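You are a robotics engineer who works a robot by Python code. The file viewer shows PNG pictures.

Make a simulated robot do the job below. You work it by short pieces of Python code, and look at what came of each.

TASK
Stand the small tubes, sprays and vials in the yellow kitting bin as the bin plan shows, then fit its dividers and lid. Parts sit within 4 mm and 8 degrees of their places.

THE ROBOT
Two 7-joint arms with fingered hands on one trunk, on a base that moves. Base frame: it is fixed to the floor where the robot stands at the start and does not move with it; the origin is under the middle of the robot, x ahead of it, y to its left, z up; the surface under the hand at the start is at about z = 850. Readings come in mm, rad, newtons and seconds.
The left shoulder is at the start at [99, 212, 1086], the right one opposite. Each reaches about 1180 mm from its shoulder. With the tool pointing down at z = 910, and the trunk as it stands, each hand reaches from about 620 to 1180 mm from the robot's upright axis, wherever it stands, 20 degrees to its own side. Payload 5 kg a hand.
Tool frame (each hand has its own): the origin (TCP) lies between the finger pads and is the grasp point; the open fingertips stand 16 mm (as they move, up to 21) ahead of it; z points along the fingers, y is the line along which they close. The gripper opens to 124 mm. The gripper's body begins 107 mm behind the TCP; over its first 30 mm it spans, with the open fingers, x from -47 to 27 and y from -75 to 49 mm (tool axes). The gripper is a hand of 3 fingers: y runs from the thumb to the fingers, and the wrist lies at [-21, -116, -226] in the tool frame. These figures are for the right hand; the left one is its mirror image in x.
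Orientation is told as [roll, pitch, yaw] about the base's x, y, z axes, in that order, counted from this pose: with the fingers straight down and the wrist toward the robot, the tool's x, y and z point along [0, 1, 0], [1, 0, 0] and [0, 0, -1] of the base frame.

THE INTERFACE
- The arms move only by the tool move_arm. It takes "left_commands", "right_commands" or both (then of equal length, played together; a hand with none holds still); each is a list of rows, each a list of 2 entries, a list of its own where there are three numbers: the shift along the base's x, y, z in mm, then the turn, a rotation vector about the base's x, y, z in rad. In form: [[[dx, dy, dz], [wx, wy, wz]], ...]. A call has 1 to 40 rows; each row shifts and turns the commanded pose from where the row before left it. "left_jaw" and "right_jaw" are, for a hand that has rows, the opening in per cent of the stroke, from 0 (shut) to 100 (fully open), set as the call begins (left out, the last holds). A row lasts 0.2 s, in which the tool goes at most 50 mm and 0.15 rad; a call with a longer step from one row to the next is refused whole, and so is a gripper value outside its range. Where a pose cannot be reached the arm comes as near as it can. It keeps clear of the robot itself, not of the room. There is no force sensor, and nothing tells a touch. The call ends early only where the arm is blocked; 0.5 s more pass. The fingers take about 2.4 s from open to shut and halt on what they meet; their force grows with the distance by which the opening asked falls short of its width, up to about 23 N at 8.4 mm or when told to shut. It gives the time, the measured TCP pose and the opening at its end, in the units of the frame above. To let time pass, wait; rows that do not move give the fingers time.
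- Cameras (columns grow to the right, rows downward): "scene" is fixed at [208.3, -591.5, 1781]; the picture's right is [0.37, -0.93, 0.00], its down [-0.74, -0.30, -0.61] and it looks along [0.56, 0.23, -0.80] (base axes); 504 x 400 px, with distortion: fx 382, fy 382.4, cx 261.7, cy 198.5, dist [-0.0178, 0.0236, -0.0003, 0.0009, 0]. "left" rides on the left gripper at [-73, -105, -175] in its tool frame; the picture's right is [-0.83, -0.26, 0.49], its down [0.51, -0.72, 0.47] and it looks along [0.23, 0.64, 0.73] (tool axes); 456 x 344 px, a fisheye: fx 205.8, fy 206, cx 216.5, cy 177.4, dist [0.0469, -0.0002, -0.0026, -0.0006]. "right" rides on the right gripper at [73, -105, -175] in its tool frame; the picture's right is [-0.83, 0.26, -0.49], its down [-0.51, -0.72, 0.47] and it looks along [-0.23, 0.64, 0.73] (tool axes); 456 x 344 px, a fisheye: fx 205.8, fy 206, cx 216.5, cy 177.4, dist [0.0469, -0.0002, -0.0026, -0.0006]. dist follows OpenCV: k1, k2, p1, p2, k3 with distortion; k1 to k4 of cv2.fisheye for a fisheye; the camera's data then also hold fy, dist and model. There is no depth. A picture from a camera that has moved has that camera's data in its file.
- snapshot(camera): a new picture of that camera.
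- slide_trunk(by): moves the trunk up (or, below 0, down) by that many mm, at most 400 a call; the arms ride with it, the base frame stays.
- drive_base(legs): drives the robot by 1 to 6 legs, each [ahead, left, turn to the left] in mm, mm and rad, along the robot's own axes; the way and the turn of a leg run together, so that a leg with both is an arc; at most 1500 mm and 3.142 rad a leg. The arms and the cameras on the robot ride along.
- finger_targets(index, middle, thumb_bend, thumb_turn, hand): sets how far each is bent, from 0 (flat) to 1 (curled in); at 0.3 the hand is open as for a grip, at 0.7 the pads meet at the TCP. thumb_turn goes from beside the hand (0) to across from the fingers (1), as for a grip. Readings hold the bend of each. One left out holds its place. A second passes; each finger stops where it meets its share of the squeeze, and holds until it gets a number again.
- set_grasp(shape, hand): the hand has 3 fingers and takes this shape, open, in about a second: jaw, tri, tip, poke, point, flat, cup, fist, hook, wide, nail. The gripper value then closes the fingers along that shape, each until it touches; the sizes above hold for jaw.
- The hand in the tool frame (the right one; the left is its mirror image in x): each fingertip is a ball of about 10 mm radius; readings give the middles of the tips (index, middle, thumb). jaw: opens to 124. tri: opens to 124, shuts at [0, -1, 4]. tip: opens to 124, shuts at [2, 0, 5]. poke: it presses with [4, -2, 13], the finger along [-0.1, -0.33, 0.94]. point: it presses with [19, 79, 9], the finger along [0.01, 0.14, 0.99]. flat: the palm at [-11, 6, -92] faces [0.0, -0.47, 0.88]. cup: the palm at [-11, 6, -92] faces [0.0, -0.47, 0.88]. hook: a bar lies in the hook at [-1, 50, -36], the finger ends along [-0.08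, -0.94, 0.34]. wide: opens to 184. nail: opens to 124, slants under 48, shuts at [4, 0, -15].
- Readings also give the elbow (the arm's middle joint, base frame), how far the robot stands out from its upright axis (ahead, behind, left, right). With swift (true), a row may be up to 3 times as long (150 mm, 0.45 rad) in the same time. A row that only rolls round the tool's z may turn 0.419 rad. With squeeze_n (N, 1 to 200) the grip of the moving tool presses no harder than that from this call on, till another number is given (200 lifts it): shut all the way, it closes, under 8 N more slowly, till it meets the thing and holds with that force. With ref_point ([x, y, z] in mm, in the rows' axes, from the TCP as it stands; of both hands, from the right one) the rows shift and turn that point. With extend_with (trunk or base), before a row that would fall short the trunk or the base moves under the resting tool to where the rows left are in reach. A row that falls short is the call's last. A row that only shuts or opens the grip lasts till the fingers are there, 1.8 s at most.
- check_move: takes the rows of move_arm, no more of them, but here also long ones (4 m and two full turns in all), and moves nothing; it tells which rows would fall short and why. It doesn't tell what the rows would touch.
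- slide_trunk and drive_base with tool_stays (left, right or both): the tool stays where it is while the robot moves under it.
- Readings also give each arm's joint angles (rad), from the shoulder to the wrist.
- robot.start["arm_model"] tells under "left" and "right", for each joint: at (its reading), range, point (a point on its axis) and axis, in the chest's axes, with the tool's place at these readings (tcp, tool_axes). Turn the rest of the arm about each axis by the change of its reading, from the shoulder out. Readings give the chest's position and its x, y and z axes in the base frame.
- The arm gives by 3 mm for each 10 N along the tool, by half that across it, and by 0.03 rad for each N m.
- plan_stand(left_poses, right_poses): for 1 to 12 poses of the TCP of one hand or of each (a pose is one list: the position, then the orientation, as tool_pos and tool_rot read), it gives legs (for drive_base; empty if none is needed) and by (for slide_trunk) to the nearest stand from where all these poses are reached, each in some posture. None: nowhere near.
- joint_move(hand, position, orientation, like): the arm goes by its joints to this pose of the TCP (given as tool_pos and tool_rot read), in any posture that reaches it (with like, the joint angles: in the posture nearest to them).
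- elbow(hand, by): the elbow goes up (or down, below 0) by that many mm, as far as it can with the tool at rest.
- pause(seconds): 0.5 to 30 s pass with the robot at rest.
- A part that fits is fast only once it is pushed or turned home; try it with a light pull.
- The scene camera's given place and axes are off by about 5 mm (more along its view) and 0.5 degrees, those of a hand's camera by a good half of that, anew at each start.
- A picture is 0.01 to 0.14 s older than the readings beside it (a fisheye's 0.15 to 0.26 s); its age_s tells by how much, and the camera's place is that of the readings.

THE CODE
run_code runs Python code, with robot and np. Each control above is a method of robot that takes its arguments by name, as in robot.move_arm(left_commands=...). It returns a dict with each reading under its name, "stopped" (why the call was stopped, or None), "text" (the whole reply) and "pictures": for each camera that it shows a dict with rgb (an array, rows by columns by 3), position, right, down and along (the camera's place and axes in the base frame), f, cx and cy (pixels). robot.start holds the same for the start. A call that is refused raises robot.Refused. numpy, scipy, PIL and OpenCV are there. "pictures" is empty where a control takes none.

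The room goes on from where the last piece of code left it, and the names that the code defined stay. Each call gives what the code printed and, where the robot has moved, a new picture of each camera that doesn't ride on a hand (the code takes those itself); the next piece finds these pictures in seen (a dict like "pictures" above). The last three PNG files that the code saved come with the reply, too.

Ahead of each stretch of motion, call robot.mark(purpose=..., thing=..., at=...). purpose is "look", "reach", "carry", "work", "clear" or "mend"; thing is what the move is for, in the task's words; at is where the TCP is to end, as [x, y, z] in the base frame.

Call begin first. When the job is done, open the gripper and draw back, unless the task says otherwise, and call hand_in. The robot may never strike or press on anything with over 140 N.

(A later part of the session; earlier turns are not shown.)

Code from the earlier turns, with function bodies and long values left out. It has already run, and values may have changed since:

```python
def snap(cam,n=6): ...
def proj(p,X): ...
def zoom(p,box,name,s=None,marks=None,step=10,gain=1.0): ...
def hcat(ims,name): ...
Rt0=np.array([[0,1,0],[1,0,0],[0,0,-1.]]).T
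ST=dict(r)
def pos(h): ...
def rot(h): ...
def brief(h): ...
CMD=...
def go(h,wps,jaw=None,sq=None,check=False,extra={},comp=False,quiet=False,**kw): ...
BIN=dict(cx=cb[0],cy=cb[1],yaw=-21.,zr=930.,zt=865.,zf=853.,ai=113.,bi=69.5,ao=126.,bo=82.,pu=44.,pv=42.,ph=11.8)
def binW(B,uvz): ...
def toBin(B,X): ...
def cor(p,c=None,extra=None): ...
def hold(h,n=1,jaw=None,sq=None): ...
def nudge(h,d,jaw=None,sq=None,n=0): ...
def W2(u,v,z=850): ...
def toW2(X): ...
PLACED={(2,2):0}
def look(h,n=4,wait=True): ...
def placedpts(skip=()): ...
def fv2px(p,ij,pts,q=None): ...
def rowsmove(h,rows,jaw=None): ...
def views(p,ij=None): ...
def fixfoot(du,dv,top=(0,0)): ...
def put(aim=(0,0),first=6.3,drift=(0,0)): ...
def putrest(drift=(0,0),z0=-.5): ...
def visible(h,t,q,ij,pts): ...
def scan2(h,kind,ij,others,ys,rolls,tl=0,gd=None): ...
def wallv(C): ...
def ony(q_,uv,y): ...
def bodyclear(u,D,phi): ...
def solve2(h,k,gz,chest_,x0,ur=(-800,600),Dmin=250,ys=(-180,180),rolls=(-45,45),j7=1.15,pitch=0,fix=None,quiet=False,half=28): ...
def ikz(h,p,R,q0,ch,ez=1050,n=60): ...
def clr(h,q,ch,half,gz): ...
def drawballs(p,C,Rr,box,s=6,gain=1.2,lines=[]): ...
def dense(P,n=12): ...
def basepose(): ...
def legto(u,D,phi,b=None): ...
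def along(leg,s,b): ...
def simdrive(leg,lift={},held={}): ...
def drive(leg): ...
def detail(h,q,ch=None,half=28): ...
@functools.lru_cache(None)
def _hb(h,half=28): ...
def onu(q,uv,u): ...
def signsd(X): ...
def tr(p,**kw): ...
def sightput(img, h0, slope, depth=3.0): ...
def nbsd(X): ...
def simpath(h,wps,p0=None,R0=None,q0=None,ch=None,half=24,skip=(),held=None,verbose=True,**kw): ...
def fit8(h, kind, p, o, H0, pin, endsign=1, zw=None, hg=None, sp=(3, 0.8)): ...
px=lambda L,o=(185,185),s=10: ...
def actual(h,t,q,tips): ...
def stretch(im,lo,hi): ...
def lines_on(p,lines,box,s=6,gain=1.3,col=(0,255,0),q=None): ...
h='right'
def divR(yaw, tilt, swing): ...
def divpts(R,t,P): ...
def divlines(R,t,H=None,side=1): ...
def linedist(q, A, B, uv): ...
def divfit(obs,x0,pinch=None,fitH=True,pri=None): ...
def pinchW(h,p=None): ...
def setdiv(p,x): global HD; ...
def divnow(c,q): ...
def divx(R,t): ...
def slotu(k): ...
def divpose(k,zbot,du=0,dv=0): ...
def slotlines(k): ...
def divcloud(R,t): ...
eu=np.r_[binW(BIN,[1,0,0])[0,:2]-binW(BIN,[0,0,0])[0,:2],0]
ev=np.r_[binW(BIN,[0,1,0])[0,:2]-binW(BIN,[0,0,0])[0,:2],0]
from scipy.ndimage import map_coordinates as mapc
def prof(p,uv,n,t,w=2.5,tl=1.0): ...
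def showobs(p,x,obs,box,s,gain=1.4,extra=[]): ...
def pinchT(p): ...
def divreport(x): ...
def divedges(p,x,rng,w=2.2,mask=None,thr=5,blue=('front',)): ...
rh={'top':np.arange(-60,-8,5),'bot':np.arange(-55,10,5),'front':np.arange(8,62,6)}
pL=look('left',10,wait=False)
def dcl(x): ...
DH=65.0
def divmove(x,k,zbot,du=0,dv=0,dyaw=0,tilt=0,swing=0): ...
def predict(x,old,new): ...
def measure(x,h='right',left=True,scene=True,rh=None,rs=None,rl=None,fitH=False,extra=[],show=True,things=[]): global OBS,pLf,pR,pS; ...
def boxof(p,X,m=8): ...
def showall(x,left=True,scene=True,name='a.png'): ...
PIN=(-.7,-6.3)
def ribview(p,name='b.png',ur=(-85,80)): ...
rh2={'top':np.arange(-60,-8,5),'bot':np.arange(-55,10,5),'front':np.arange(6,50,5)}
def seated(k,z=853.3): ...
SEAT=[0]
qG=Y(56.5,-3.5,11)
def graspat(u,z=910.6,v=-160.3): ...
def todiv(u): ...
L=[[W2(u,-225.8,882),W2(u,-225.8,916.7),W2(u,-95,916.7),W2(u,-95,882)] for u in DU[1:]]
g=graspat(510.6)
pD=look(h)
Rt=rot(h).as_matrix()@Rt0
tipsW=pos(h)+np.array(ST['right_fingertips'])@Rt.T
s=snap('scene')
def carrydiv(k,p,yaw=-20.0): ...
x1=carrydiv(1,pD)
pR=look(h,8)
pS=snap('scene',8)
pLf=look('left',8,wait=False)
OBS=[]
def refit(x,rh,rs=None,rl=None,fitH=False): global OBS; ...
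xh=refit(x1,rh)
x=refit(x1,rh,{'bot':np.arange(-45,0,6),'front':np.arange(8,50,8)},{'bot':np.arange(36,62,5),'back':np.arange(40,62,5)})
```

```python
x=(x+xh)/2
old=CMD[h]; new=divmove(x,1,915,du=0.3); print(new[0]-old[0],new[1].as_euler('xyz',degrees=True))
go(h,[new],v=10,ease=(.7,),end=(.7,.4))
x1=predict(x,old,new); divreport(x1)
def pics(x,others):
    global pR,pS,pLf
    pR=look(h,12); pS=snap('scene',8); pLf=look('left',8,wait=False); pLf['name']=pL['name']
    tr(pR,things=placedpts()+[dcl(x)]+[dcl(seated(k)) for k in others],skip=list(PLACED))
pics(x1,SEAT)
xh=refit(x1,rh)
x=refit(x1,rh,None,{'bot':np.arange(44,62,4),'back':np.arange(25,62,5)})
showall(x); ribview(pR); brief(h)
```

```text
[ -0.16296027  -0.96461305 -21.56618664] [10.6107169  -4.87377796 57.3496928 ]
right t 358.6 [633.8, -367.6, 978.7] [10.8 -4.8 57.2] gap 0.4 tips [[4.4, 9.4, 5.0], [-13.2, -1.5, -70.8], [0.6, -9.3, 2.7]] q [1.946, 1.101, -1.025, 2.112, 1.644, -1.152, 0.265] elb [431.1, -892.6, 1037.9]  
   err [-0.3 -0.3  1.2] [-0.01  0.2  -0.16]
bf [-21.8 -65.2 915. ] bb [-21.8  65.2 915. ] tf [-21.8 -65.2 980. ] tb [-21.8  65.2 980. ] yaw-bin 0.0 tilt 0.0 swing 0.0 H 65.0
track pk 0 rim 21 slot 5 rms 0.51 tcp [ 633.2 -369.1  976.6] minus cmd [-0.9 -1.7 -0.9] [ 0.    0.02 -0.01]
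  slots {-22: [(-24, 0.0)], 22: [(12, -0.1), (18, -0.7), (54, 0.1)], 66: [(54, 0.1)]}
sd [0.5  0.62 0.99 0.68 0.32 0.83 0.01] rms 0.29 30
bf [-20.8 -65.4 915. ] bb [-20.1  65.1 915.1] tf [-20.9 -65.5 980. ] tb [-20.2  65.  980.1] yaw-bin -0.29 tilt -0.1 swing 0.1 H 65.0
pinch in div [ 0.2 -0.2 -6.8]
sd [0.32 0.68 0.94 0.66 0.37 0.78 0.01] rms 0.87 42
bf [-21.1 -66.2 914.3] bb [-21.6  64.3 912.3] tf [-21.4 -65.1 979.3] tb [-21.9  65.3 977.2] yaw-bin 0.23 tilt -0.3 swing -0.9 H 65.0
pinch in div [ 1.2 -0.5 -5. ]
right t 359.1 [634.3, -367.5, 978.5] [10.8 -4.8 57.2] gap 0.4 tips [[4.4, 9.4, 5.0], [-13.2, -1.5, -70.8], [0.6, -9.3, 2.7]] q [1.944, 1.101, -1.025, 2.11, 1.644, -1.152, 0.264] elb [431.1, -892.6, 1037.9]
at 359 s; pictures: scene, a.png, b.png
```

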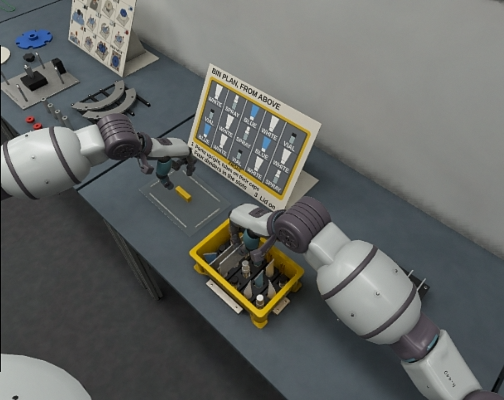

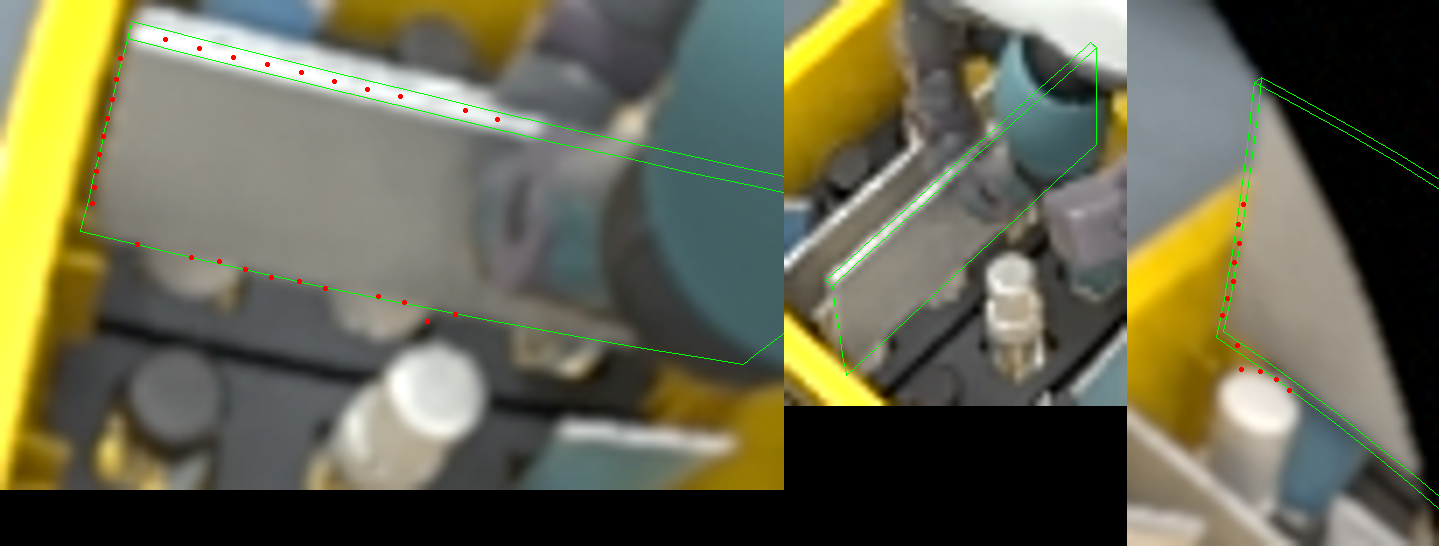

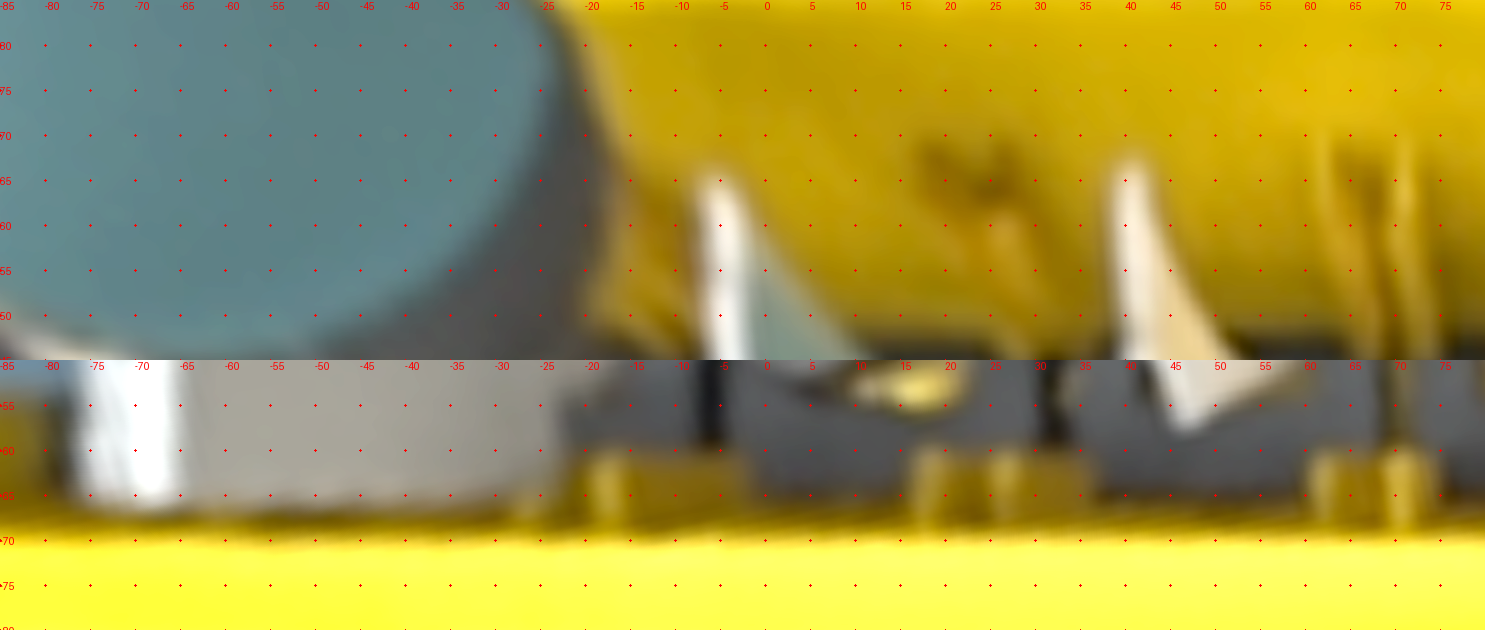

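```python
x=(xh*2+x)/3
old=CMD[h]; a_=(old[0]-1.1*eu+[0,0,-3],old[1]); new=(old[0]-1.1*eu+.3*ev+[0,0,-16],old[1])
go(h,[a_,new],v=6,ease=(.8,),end=(.8,),blend=0)
x1=predict(x,old,new); divreport(x1)
pics(x1,SEAT)
xh=refit(x1,rh2)
showall(xh); brief(h)
```

```text
right t 360.4 [633.3, -367.3, 961.6] [10.8 -4.8 57.2] gap 0.0 tips [[3.9, 8.0, 4.8], [-13.2, -1.5, -70.8], [0.6, -9.3, 2.7]] q [1.92, 1.103, -1.031, 2.115, 1.623, -1.131, 0.258] elb [426.7, -892.2, 1030.8]  
   err [-1.5 -0.9  0.1] [-0.01  0.2  -0.16]
bf [-22.  -65.4 898.8] bb [-21.7  65.1 898.2] tf [-22.1 -65.1 963.8] tb [-21.9  65.4 963.2] yaw-bin -0.12 tilt -0.1 swing -0.3 H 65.0
track pk 0 rim 20 slot 6 rms 0.49 tcp [ 633.6 -368.1  961.2] minus cmd [-1.2 -1.7 -0.4] [ 0.01  0.02 -0.01]
  slots {-22: [(-24, 0.1)], 22: [(-30, -0.2), (12, -0.3), (18, -0.3)], 66: [(54, 0.2)]}
sd [0.54 0.6  0.97 1.05 0.41 1.51 0.01] rms 0.88 32
bf [-19.8 -66.2 900.6] bb [-21.8  64.2 898.2] tf [-19.8 -65.1 965.5] tb [-21.7  65.4 963.2] yaw-bin 0.85 tilt 0.1 swing -1.0 H 65.0
pinch in div [ 0.1 -0.3 -6.5]
right t 360.9 [633.4, -367.4, 961.6] [10.8 -4.8 57.2] gap 0.0 tips [[3.9, 8.0, 4.8], [-13.2, -1.5, -70.8], [0.6, -9.3, 2.7]] q [1.92, 1.103, -1.031, 2.115, 1.623, -1.131, 0.258] elb [426.7, -892.2, 1030.8]
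at 361 s; pictures: scene, a.png
```

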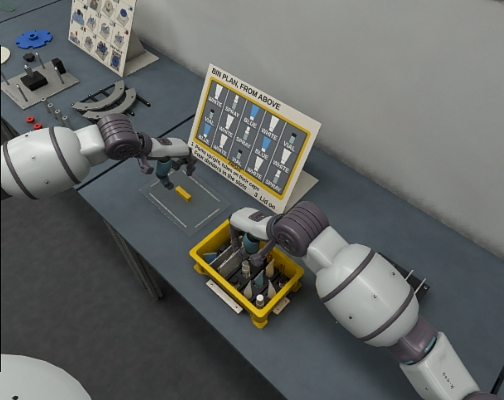

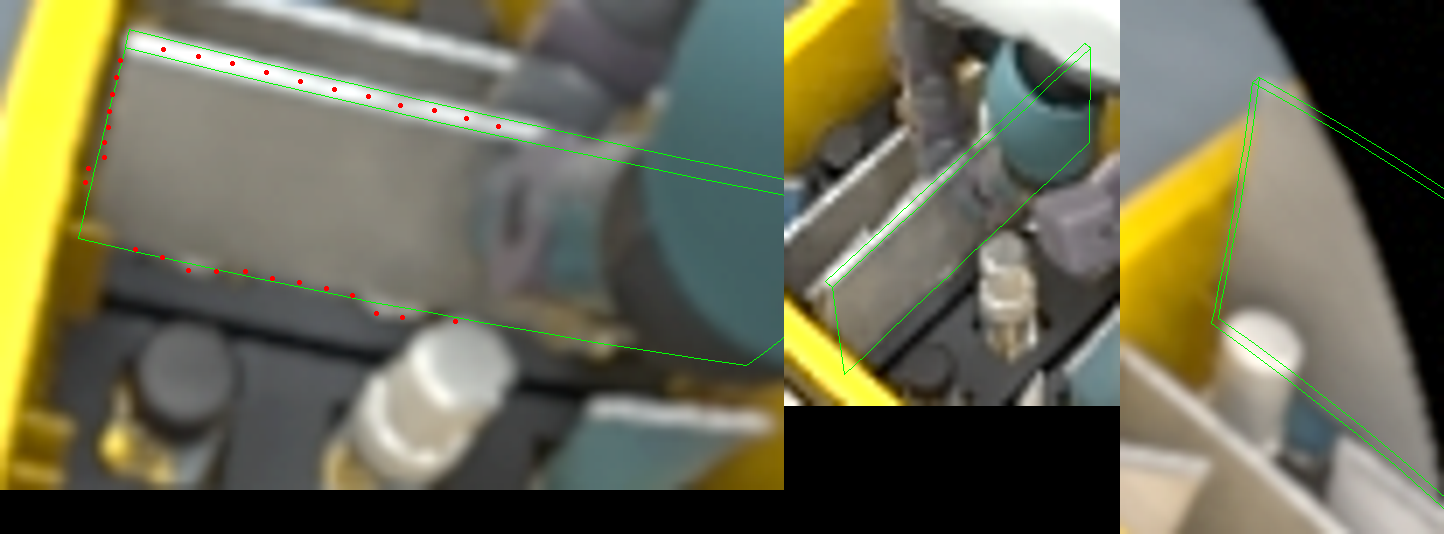

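```python
old=CMD[h]; new=(old[0]+[0,0,-24]+(-0.8)*eu,old[1])
go(h,[new],v=9,ease=(.6,),end=(.7,.4),blend=0)
Rt=rot(h).as_matrix()@Rt0; print(toBin(BIN,pos(h)+np.array(ST['right_fingertips'])@Rt.T).round(1))
robot.mark(purpose='clear',thing='divider',at=(CMD[h][0]+[0,0,40]).tolist())
nudge(h,-0.5*eu,jaw=7,n=2)
pics(seated(1),SEAT); OBS=[]
showall(seated(1)); brief(h)
```

```text
right t 362.2 [633.4, -365.5, 935.7] [10.9 -4.6 57.1] gap 0.0 tips [[3.9, 8.0, 4.8], [-13.2, -1.5, -70.8], [0.6, -9.3, 2.7]] q [1.878, 1.108, -1.042, 2.124, 1.59, -1.098, 0.253] elb [426.8, -895.3, 1024.7]  
   err [-1.7  0.1 -1.8] [-0.1   0.39 -0.2 ]
[[ -31.9   -1.4  932.4]
 [ -10.4   25.7 1002.4]
 [ -14.2   -1.5  932.4]]
right t 363.9 [633.5, -365.5, 935.8] [10.8 -4.8 57.1] gap 8.1 tips [[2.8, 14.4, 5.0], [-13.4, -4.5, -58.0], [-0.4, -14.3, 3.6]] q [1.878, 1.108, -1.042, 2.124, 1.588, -1.098, 0.253] elb [426.9, -894.7, 1023.0]  
   err [-1.8 -0.3 -1.7] None
track pk 0 rim 20 slot 3 rms 0.58 tcp [ 633.6 -366.7  936.4] minus cmd [-1.7 -1.5 -1.1] [0.01 0.03 0.01]
  slots {66: [(54, 0.2)]}
right t 364.4 [633.5, -365.5, 935.8] [10.8 -4.8 57.1] gap 7.8 tips [[2.8, 14.4, 5.0], [-13.8, -4.1, -57.1], [-0.4, -14.3, 3.6]] q [1.878, 1.108, -1.042, 2.124, 1.588, -1.098, 0.253] elb [426.9, -894.7, 1023.0]
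at 364 s; pictures: scene, a.png
```

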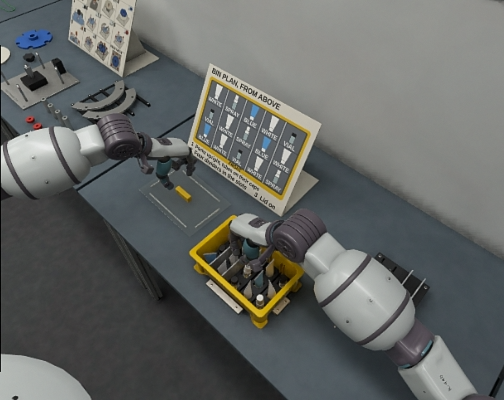

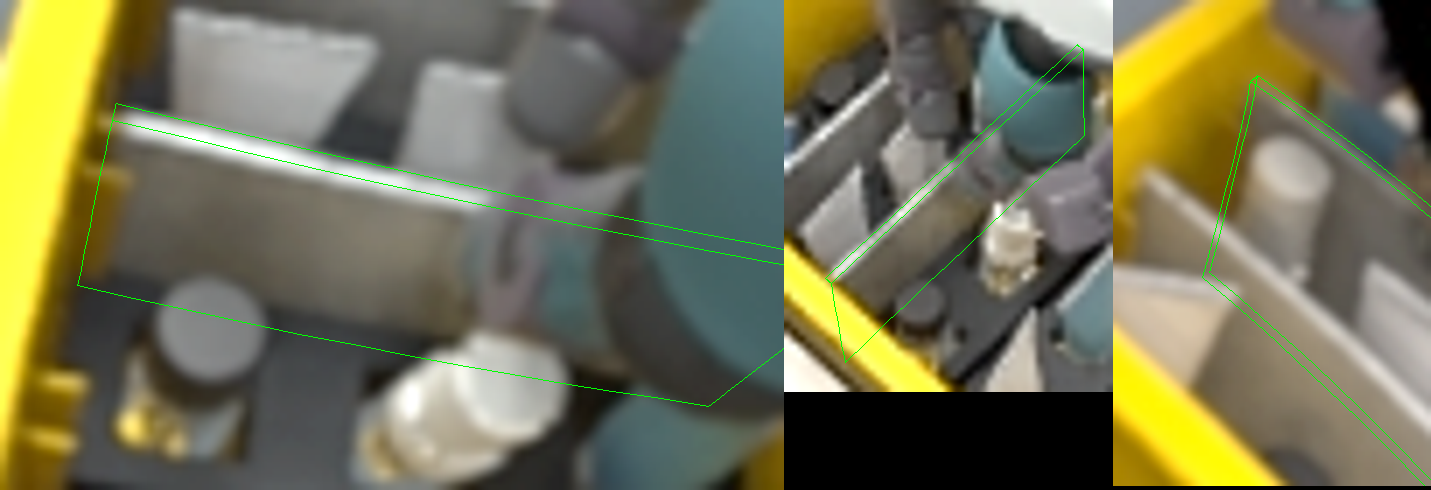

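```python
SEAT=[0,1]
def getdiv(u):
    g=graspat(u); p0=CMD[h][0]
    robot.mark(purpose='clear',thing='divider',at=[p0[0],p0[1],962.])
    go(h,[(np.array([p0[0],p0[1],962.]),None)],v=22,ease=(.5,),end=(1,),quiet=True,blend=0)
    robot.mark(purpose='reach',thing='divider',at=g.tolist())
    p1=CMD[h][0]; wps=[(np.r_[p1[:2]*.92+g[:2]*.08,978],None),(np.r_[p1[:2]*.08+g[:2]*.92,972],qG),(np.r_[g[:2],955],qG),(np.r_[g[:2],940],qG)]
    go(h,wps,v=45,jaw=12,ease=(.5,),end=(.6,.35),blend=16)
    go(h,[(g,qG)],v=12,ease=(),end=(.6,.3))
    return g
g=graspat(544.7); go(h,[(CMD[h][0]+[0,0,40],None),(g+[0,0,55],qG),(g,qG)],check=True)
g=getdiv(544.7)
pD0=look(h,4)
hold(h,1,jaw=0,sq=10)
pD=look(h); Rt=rot(h).as_matrix()@Rt0; tipsW=pos(h)+np.array(ST['right_fingertips'])@Rt.T; print(toW2(tipsW).round(1)); brief(h)
L=[[W2(u,-225.8,882),W2(u,-225.8,916.7),W2(u,-95,916.7),W2(u,-95,882)] for u in (545.7,580.9)]
s=snap('scene')
hcat([lines_on(pD0,L,(110,160,290,300),4),lines_on(pD,L+[[tipsW[0]],[tipsW[2]]],(110,160,290,300),4)],'a.png')
zoom(s,(185,205,310,330),'b.png',gain=1.3)
```

```text
13 every row is in reach
right t 367.9 [710.5, -755.5, 940.2] [10.8 -3.6 56.7] gap 14.0 tips [[3.0, 17.0, 4.4], [-13.8, -4.1, -57.1], [0.3, -17.3, 3.7]] q [1.731, 1.52, -0.944, 1.613, 2.14, -1.281, -0.674] elb [263.8, -992.4, 1081.7]  
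   err [-0.7 -1.6  0.2] [-0.03 -0.25  0.21]
right t 369.1 [711.0, -754.7, 913.8] [10.7 -3.5 56.7] gap 14.0 tips [[3.0, 17.0, 4.4], [-13.8, -4.1, -57.1], [0.3, -17.3, 3.7]] q [1.695, 1.527, -0.962, 1.62, 2.147, -1.237, -0.702] elb [263.2, -993.0, 1078.8]  
   err [-0.2 -0.8 -1.1] [-0.16 -0.24  0.15]
right t 370.8 [711.3, -754.7, 913.9] [10.7 -3.5 56.7] gap 0.0 tips [[4.0, 8.3, 4.7], [-12.5, -4.2, -59.2], [0.1, -10.6, 2.9]] q [1.695, 1.527, -0.96, 1.62, 2.147, -1.237, -0.7] elb [263.2, -993.0, 1078.8]  
   err [ 0.1 -0.8 -1. ]
[[ 535.2 -160.9  910.4]
 [ 557.8 -135.8  974.4]
 [ 553.7 -159.8  910.6]]
right t 371.3 [711.2, -754.7, 913.8] [10.7 -3.5 56.7] gap 0.0 tips [[4.0, 8.3, 4.7], [-12.9, -4.3, -64.5], [-0.9, -9.5, 2.5]] q [1.695, 1.527, -0.96, 1.62, 2.147, -1.237, -0.7] elb [263.2, -993.0, 1078.8]
at 371 s; pictures: scene, a.png, b.png
```

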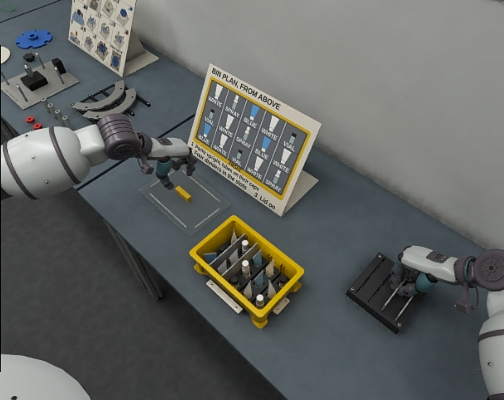

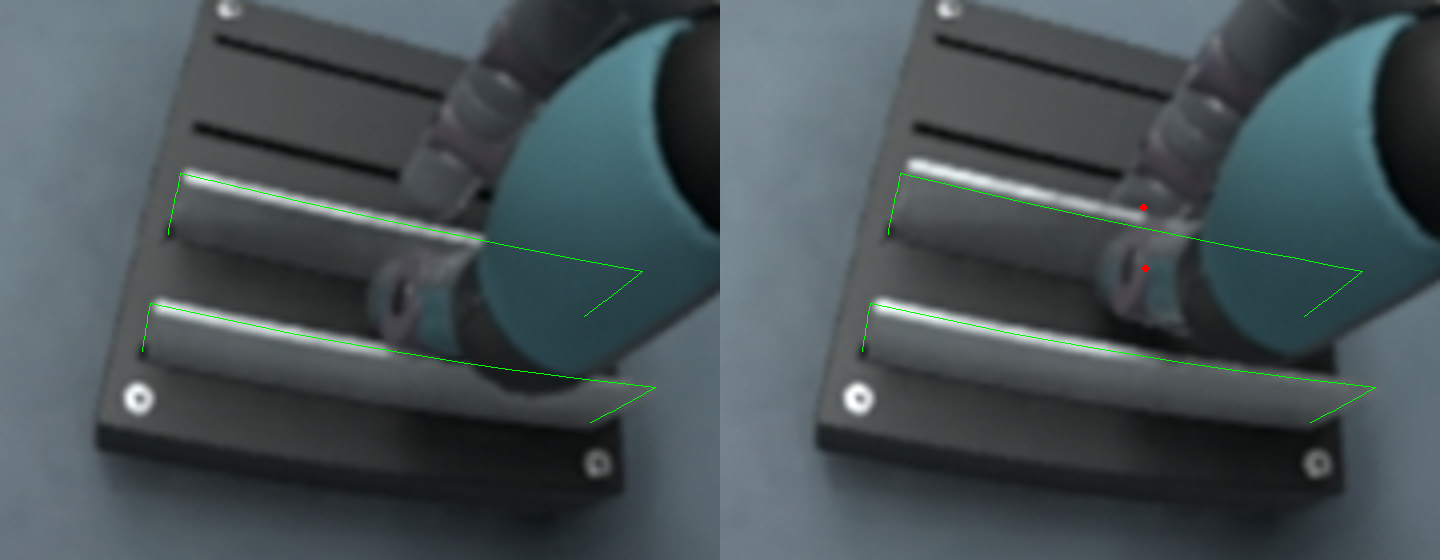

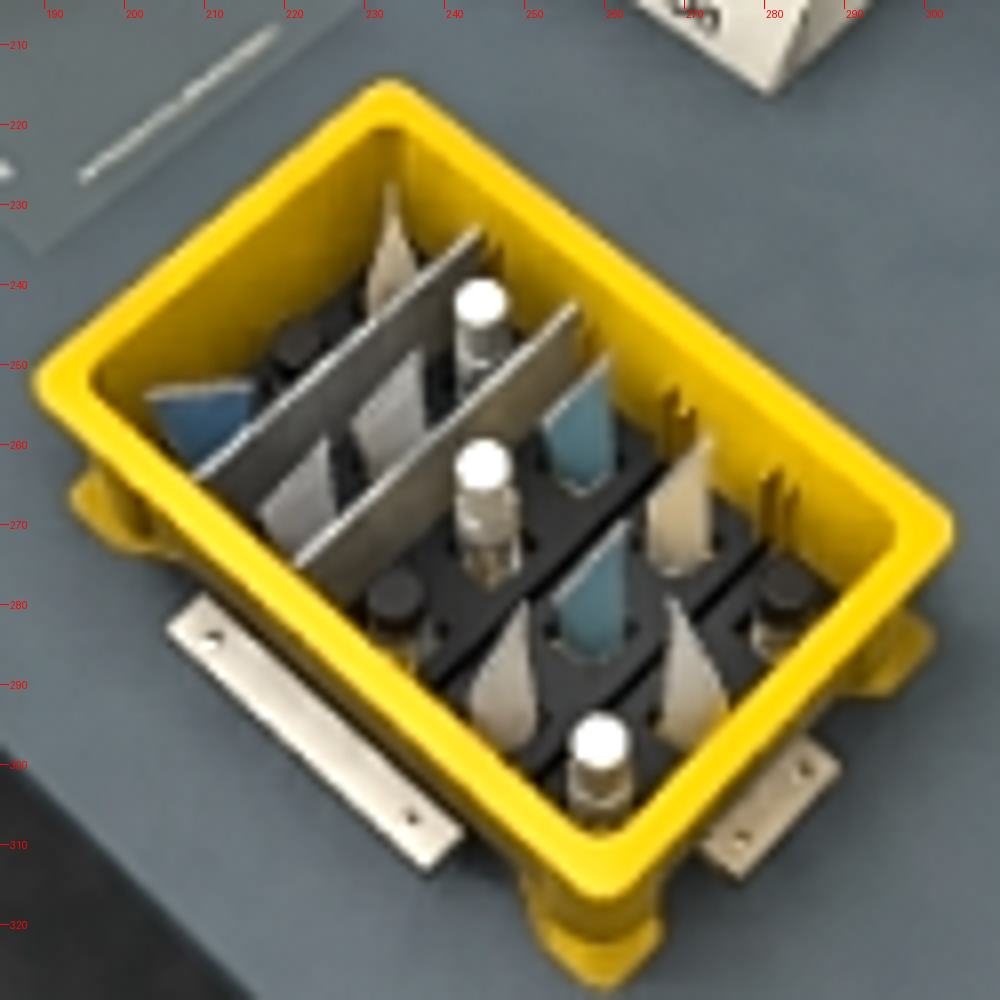

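```python
def carrydiv(k,p,yaw=-20.9,tilt=-1.0,zb=917.5):
    pw=pinchT(p); x=np.r_[pw+[0,0,6.5],yaw,tilt,0,DH]; old=CMD[h]
    new=divmove(x,k,zb,du=-1.5,dv=.6); P,Q=new; p0=old[0]
    robot.mark(purpose='carry',thing='divider',at=(P+[0,0,-46]).tolist())
    go(h,[(p0+[0,0,46],None)],v=18,ease=(.3,.6),end=(1,),quiet=True)
    p1=CMD[h][0]
    wps=[(np.r_[p1[:2]*.95+P[:2]*.05,1000],None),(np.r_[p1[:2]*.6+P[:2]*.4,1018],None),(np.r_[p1[:2]*.08+P[:2]*.92,1016],Q),(np.r_[P[:2],1003],Q)]
    go(h,wps,v=38,ease=(.5,),end=(.7,.4,.25),blend=16,quiet=True)
    go(h,[(P,Q)],v=11,ease=(),end=(.7,.4))
    return predict(x,old,new)
x1=carrydiv(2,pD)
pics(x1,SEAT)
xh=refit(x1,rh)
showall(xh); ribview(pR); brief(h)
```

```text
right t 376.7 [619.1, -406.7, 978.8] [11.2 -4.2 56.7] gap 0.0 tips [[4.0, 8.3, 4.7], [-13.2, -2.9, -70.7], [-0.9, -9.5, 2.5]] q [1.904, 1.19, -0.977, 2.145, 1.705, -1.154, 0.216] elb [396.8, -915.9, 1044.6]  
   err [-0.4 -0.1 -0.5] [-0.24  0.17 -0.15]
track pk 0 rim 24 slot 1 rms 0.44 tcp [ 618.3 -407.4  978.3] minus cmd [-1.1 -0.7 -0.9] [-0.    0.02  0.  ]
  slots {66: [(-18, -0.5)]}
sd [0.48 0.7  1.18 0.7  0.34 0.8  0.01] rms 0.63 33
bf [ 22.7 -66.5 918.9] bb [ 20.8  63.9 916. ] tf [ 22.1 -65.  983.9] tb [ 20.2  65.4 980.9] yaw-bin 0.86 tilt -0.5 swing -1.3 H 65.0
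pinch in div [ 0.3 -0.2 -7.4]
right t 377.2 [619.1, -406.8, 978.9] [11.2 -4.2 56.7] gap 0.0 tips [[4.0, 8.3, 4.7], [-13.2, -2.9, -70.7], [-0.9, -9.5, 2.5]] q [1.904, 1.19, -0.977, 2.145, 1.705, -1.155, 0.216] elb [396.8, -915.9, 1044.6]
at 377 s; pictures: scene, a.png, b.png
```

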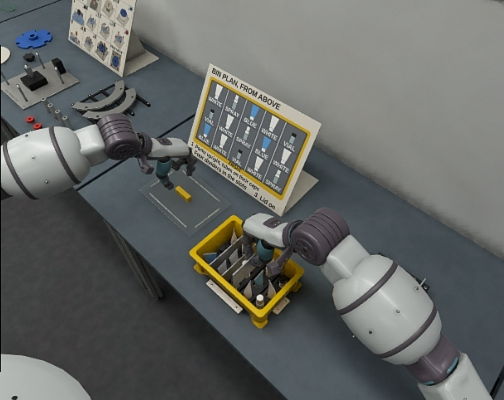

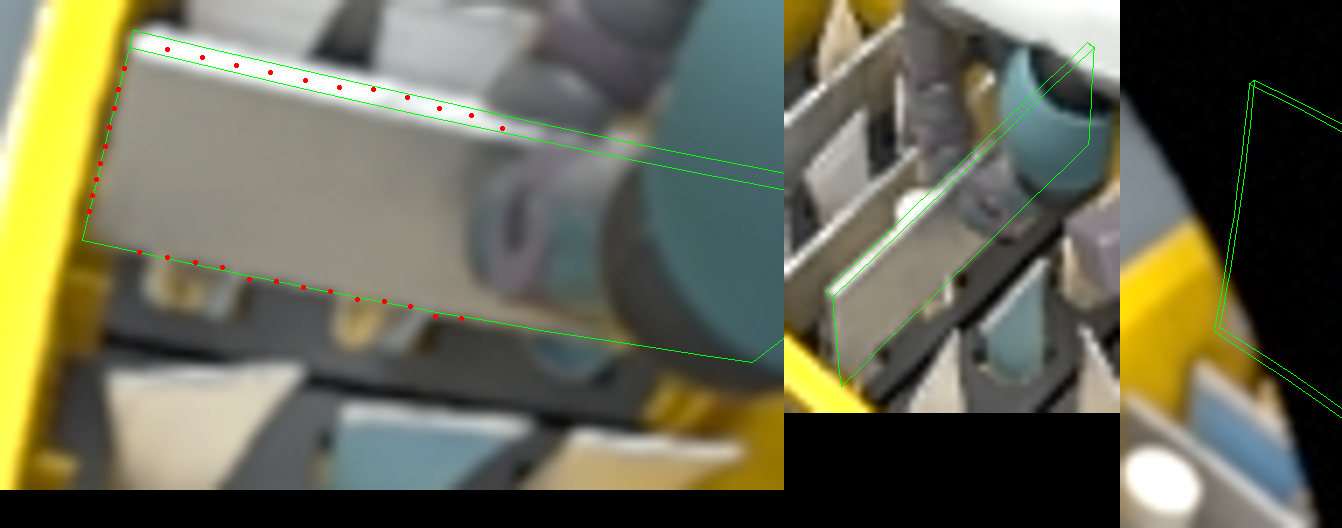

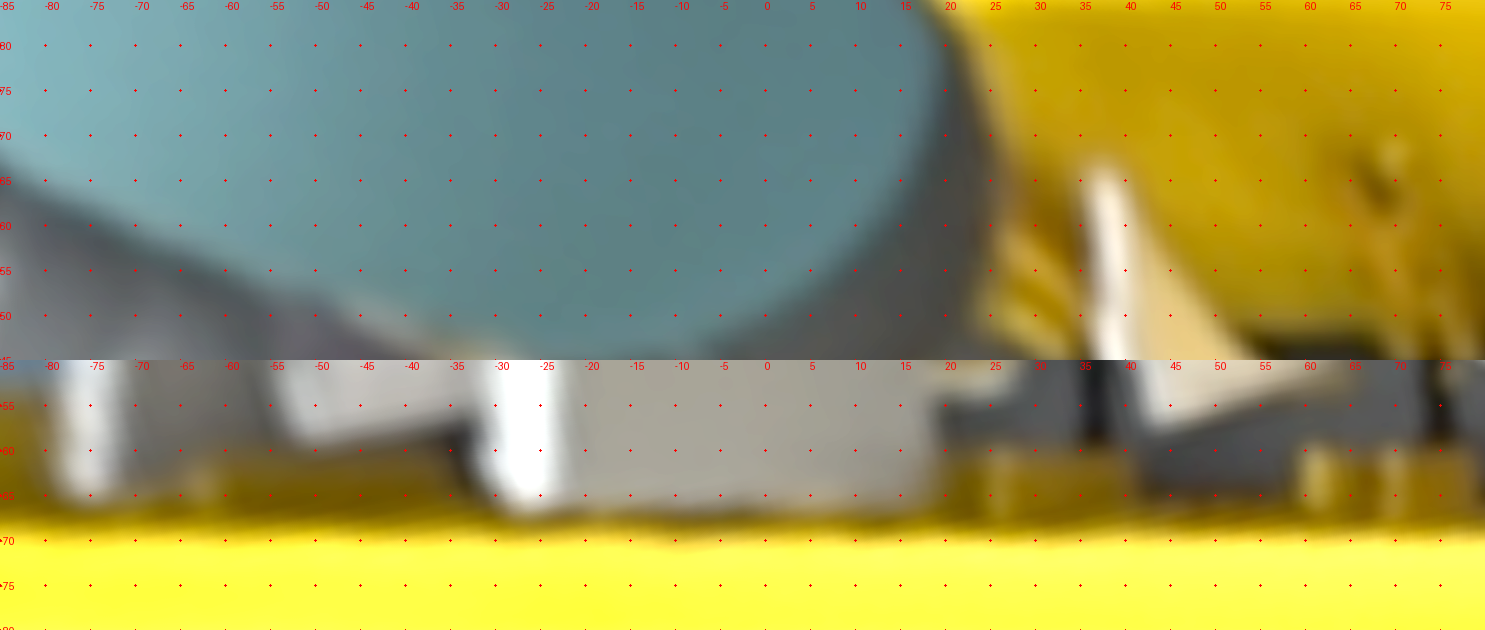

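```python
def slotline(p,k,vs=np.arange(-55,56,8)):
    q=cor(p); out=[]
    for v in vs:
        us=np.arange(-4,4.01,.1); X=np.array([binW(BIN,[[slotu(k)+u,v+dv,866.8] for u in us]) for dv in(-2,0,2)]).reshape(-1,3); U=proj(q,X)
        g=mapc(p['rgb'].astype(float).mean(2),[U[:,1],U[:,0]],order=3,mode='nearest').reshape(3,-1).mean(0); i=np.argmin(g); out.append((int(v),round(float(us[i]),1),int(g[i])))
    print('slot',k,out)
slotline(pR,2); slotline(pR,3)
xh=refit(x1,{'top':np.arange(-60,-34,5),'bot':np.arange(-58,18,4),'front':np.arange(8,62,5)})
x=refit(x1,{'top':np.arange(-60,-34,5),'bot':np.arange(-58,18,4),'front':np.arange(8,62,5)},{'top':np.arange(-60,-25,5),'bot':np.arange(-50,10,5),'front':np.arange(6,50,6)})
showall(x)
```

```text
slot 2 [(-55, -0.7, 8), (-47, -0.7, 7), (-39, -1.3, 7), (-31, -2.9, 30), (-23, -4.0, 51), (-15, 0.4, 34), (-7, -0.6, 10), (1, -0.9, 9), (9, -1.5, 10), (17, -1.7, 11), (25, -2.3, 18), (33, -2.6, 20), (41, -0.7, 4), (49, -2.2, 13)]
slot 3 [(-55, -0.6, 7), (-47, -1.3, 10), (-39, -2.0, 16), (-31, -1.1, 10), (-23, -1.4, 17), (-15, -0.9, 13), (-7, -1.1, 12), (1, -1.3, 15), (9, -1.0, 11), (17, -4.0, 61), (25, -0.3, 7), (33, -1.3, 7), (41, -1.0, 4), (49, -1.1, 2)]
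sd [0.44 0.62 1.05 0.6  0.32 0.71 0.01] rms 0.3 36
bf [ 22.3 -66.6 918.5] bb [ 21.2  63.9 915.3] tf [ 21.9 -65.  983.5] tb [ 20.8  65.5 980.2] yaw-bin 0.46 tilt -0.3 swing -1.4 H 65.0
pinch in div [ 0.2 -0.3 -6.8]
sd [0.42 0.51 0.9  0.48 0.29 0.64 0.01] rms 0.39 61
bf [ 22.5 -66.7 919. ] bb [ 21.2  63.8 915.5] tf [ 22.3 -64.9 984. ] tb [ 21.   65.5 980.4] yaw-bin 0.57 tilt -0.2 swing -1.5 H 65.0
pinch in div [-0.1 -0.3 -7.1]
at 377 s; pictures: a.png
```

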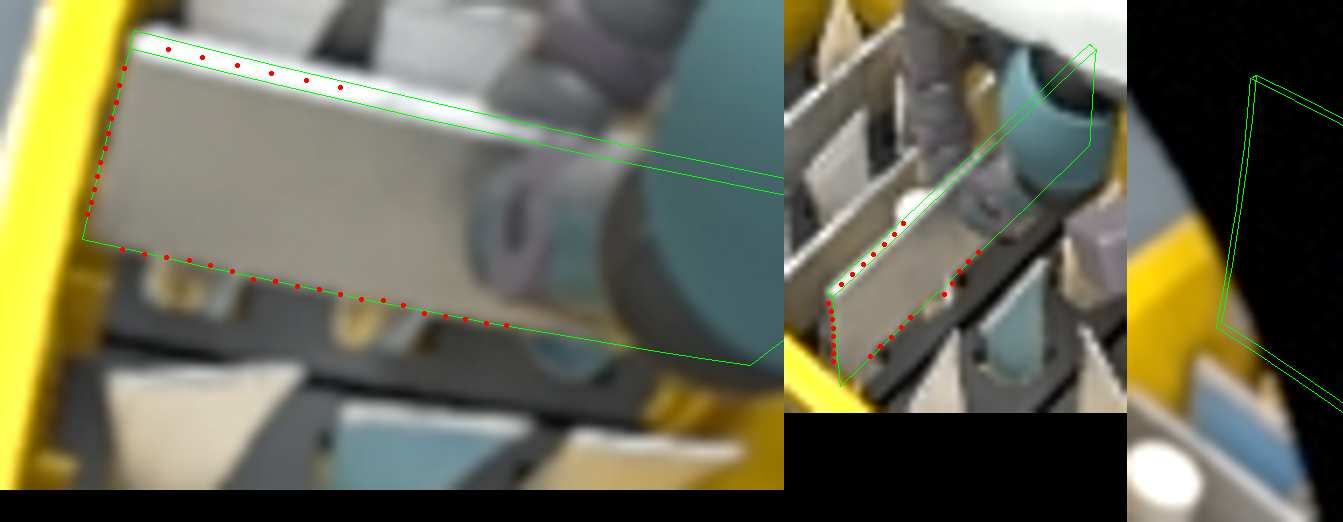

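```python
old=CMD[h]; a_=divmove(x,2,913.5,du=-.7,dyaw=.1,swing=-.3); new=divmove(x,2,899,du=-.7,dyaw=.1,swing=-.3)
go(h,[a_,new],v=6,ease=(.8,),end=(.8,),blend=0)
x1=predict(x,old,new); divreport(x1)
pics(x1,SEAT)
xh=refit(x1,{'top':np.arange(-60,-8,5),'bot':np.arange(-55,18,4),'front':np.arange(6,44,5)})
showall(xh); brief(h)
```

```text
right t 378.3 [619.5, -406.6, 961.0] [ 9.9 -4.8 56.4] gap 1.9 tips [[4.0, 8.0, 4.6], [-13.2, -2.9, -70.7], [0.6, -9.9, 3.3]] q [1.874, 1.203, -0.986, 2.169, 1.653, -1.117, 0.222] elb [389.8, -924.9, 1041.0]  
   err [-0.1 -0.2 -0.1] [-0.25 -0.06 -0.14]
bf [ 21.5 -65.2 899.3] bb [ 21.3  65.2 898.7] tf [ 21.5 -64.9 964.3] tb [ 21.3  65.6 963.7] yaw-bin 0.1 tilt 0.0 swing -0.3 H 65.0
track pk 0 rim 28 slot 1 rms 0.69 tcp [ 618.8 -406.9  960.3] minus cmd [-0.8 -0.5 -0.8] [0.02 0.01 0.  ]
  slots {66: [(-18, -0.5)]}
sd [0.52 0.72 1.22 0.84 0.44 1.15 0.01] rms 1.15 38
bf [ 23.2 -64.5 899.2] bb [ 21.4  65.9 899.7] tf [ 21.4 -64.8 964.2] tb [ 19.5  65.7 964.6] yaw-bin 0.82 tilt -1.6 swing 0.2 H 65.0
pinch in div [ 0.4 -1.1 -7.7]
right t 378.8 [619.5, -406.6, 961.4] [ 9.9 -4.8 56.4] gap 1.9 tips [[4.0, 8.0, 4.6], [-13.2, -2.9, -70.7], [0.6, -9.9, 3.3]] q [1.874, 1.203, -0.986, 2.169, 1.653, -1.117, 0.222] elb [389.8, -924.9, 1041.0]
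at 379 s; pictures: scene, a.png
```

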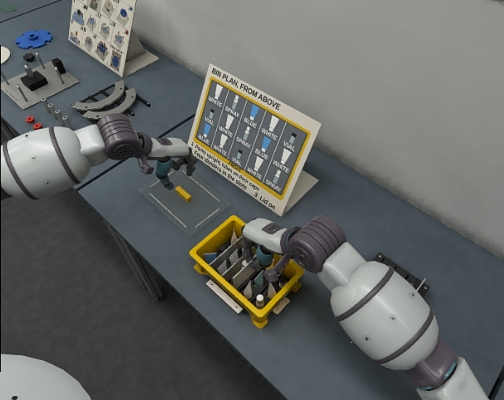

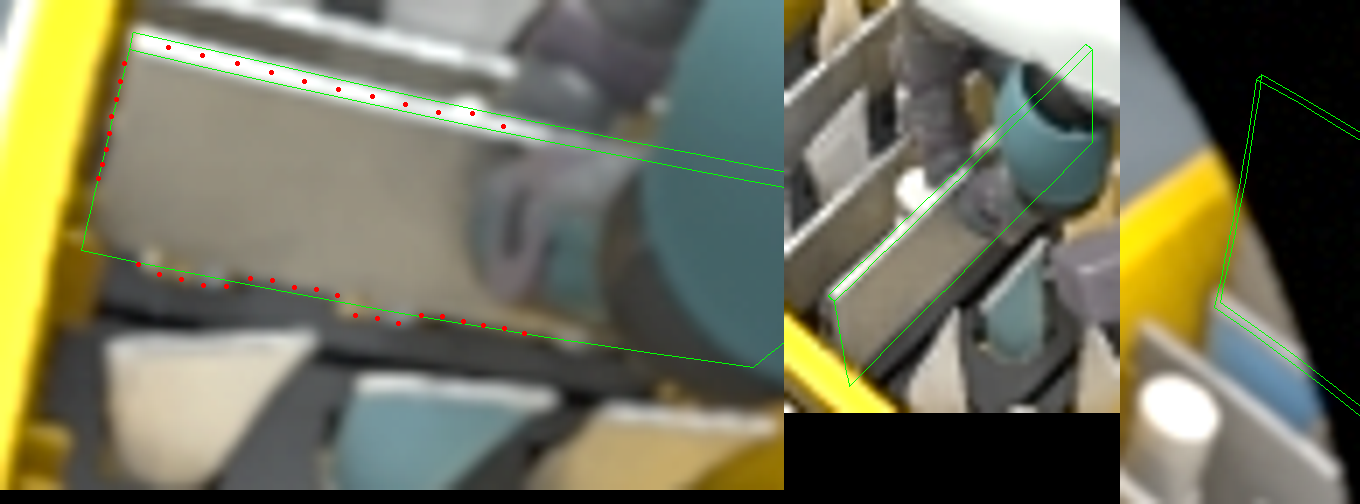

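```python
Rt=rot(h).as_matrix()@Rt0; print(toBin(BIN,pos(h)+np.array(ST['right_fingertips'])@Rt.T).round(1))
old=CMD[h]; new=(old[0]+[0,0,-23.5],old[1])
go(h,[new],v=9,ease=(.6,),end=(.7,.4),blend=0)
Rt=rot(h).as_matrix()@Rt0; print(toBin(BIN,pos(h)+np.array(ST['right_fingertips'])@Rt.T).round(1))
robot.mark(purpose='clear',thing='divider',at=(CMD[h][0]+[0,0,30]).tolist())
hold(h,3,jaw=7)
pics(seated(2),SEAT); OBS=[]
showall(seated(2)); brief(h)
```

```text
[[  11.4    0.1  958.2]
 [  34.5   25.4 1028.3]
 [  29.7   -0.4  957.4]]
right t 380.0 [618.6, -406.3, 936.2] [ 9.9 -4.8 56.4] gap 2.1 tips [[4.0, 8.0, 4.6], [-13.2, -2.9, -70.7], [0.4, -10.5, 3.1]] q [1.848, 1.216, -1.019, 2.18, 1.625, -1.072, 0.211] elb [385.8, -928.8, 1037.0]  
   err [-1.   0.1 -1.4] [-0.25 -0.06 -0.14]
[[  11.5   -0.8  933. ]
 [  34.6   24.4 1003.1]
 [  30.4   -1.3  932.4]]
right t 381.7 [618.8, -406.3, 936.6] [ 9.9 -4.8 56.4] gap 10.9 tips [[3.1, 13.5, 4.2], [-12.2, -4.6, -59.0], [-0.7, -15.1, 3.6]] q [1.848, 1.216, -1.019, 2.18, 1.625, -1.072, 0.213] elb [385.8, -928.8, 1037.0]  
   err [-0.8  0.1 -1. ]
track pk 0 rim 26 slot 1 rms 0.68 tcp [ 618.3 -407.2  936.7] minus cmd [-1.3 -0.8 -1. ] [0.01 0.02 0.  ]
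  slots {66: [(-18, -0.5)]}
right t 382.2 [618.8, -406.3, 936.6] [ 9.9 -4.8 56.4] gap 10.9 tips [[3.1, 13.5, 4.2], [-12.4, -4.4, -56.7], [-0.7, -15.1, 3.6]] q [1.848, 1.216, -1.019, 2.18, 1.625, -1.072, 0.213] elb [385.8, -928.8, 1037.0]
at 382 s; pictures: scene, a.png
```

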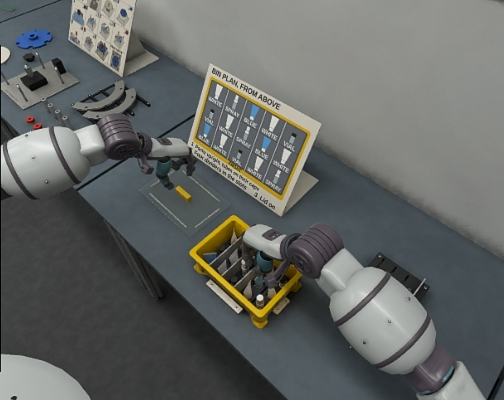

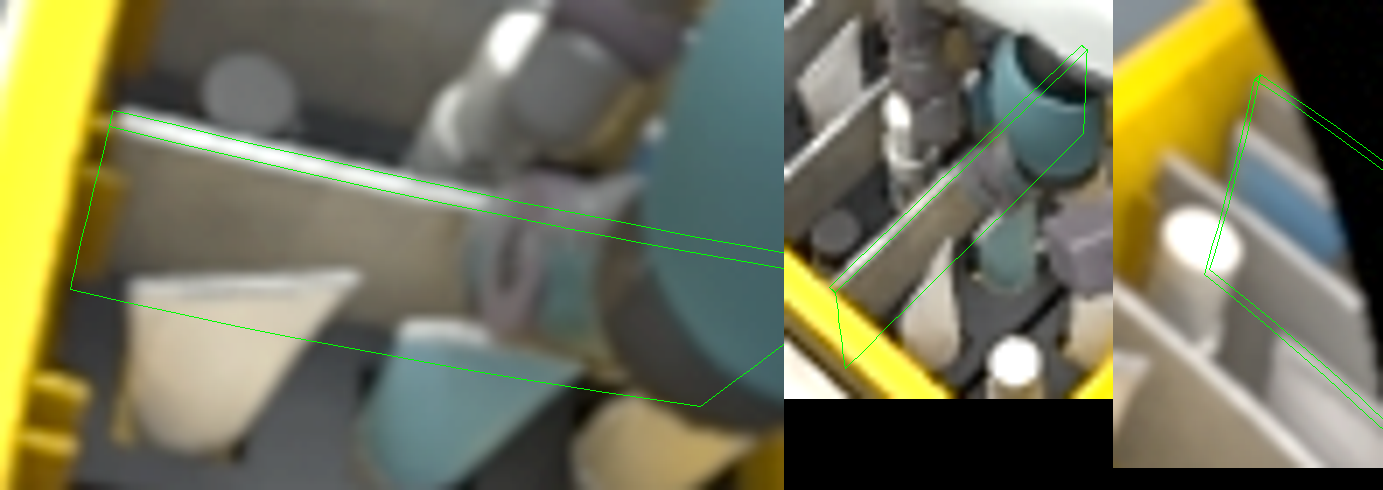

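```python
SEAT=[0,1,2]
g=graspat(581.3); go(h,[(CMD[h][0]+[0,0,40],None),(g+[0,0,55],qG),(g,qG)],check=True); simpath(h,[(CMD[h][0]+[0,0,40],None),(g+[0,0,55],qG),(g,qG)],half=18)
g=getdiv(581.3)
hold(h,1,jaw=0,sq=10)
pD=look(h); Rt=rot(h).as_matrix()@Rt0; tipsW=pos(h)+np.array(ST['right_fingertips'])@Rt.T; print(toW2(tipsW).round(1)); brief(h)
L=[[W2(u,-225.8,882),W2(u,-225.8,916.7),W2(u,-95,916.7),W2(u,-95,882)] for u in (580.9,)]
s=snap('scene')
lines_on(pD,L+[[tipsW[0]],[tipsW[2]]],(110,160,290,300),5).save('a.png')
zoom(s,(185,205,310,330),'b.png',gain=1.3)
```

```text
12 every row is in reach
{'sign': (218.0, 0.0), 'wall': (209.0, 0.88), 'bin': (29.0, 0.24), 'things': (-9.0, 0.97), 'placed': (11.0, 0.0), 'nb': (991.0, 0.0), 'held': (99.0, 0.0), 'margin': (0.34, 0.0), '-err': (-0.0, 0.61)} q [ 1.71  1.57 -1.    1.59  2.19 -1.25 -0.77] cam (63, 87) elb [  244. -1000.  1090.]
right t 385.6 [696.3, -786.5, 938.9] [11.1 -3.7 56.4] gap 15.0 tips [[1.2, 16.8, 4.5], [-12.4, -4.4, -56.7], [0.0, -17.8, 4.5]] q [1.628, 1.571, -0.867, 1.593, 2.189, -1.293, -0.735] elb [244.9, -999.1, 1091.6]  
   err [-2.   1.7 -1.1] [ 0.17 -0.04 -0.06]
right t 386.8 [698.4, -786.7, 913.9] [10.9 -3.7 56.4] gap 15.0 tips [[1.2, 16.8, 4.5], [-12.4, -4.4, -56.7], [0.0, -17.8, 4.5]] q [1.593, 1.578, -0.888, 1.599, 2.199, -1.246, -0.77] elb [241.6, -999.5, 1086.8]  
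   err [ 0.1  1.5 -1. ] [ 0.11 -0.14 -0.07]
right t 387.9 [698.4, -786.5, 914.1] [11.  -3.7 56.4] gap 0.9 tips [[3.5, 8.3, 4.6], [-12.4, -4.4, -56.7], [-0.4, -11.4, 2.8]] q [1.593, 1.578, -0.888, 1.599, 2.199, -1.246, -0.77] elb [241.6, -999.5, 1086.8]  
   err [ 0.1  1.7 -0.8]
[[ 572.1 -163.2  910.7]
 [ 595.6 -137.8  973.9]
 [ 590.8 -162.4  910.2]]
right t 388.4 [696.7, -788.3, 913.5] [11.  -3.7 56.4] gap 1.9 tips [[4.5, 7.8, 4.2], [-12.7, -5.2, -64.5], [-0.3, -10.2, 2.6]] q [1.593, 1.578, -0.888, 1.599, 2.199, -1.246, -0.77] elb [241.6, -999.5, 1086.8]
at 388 s; pictures: scene, a.png, b.png
```

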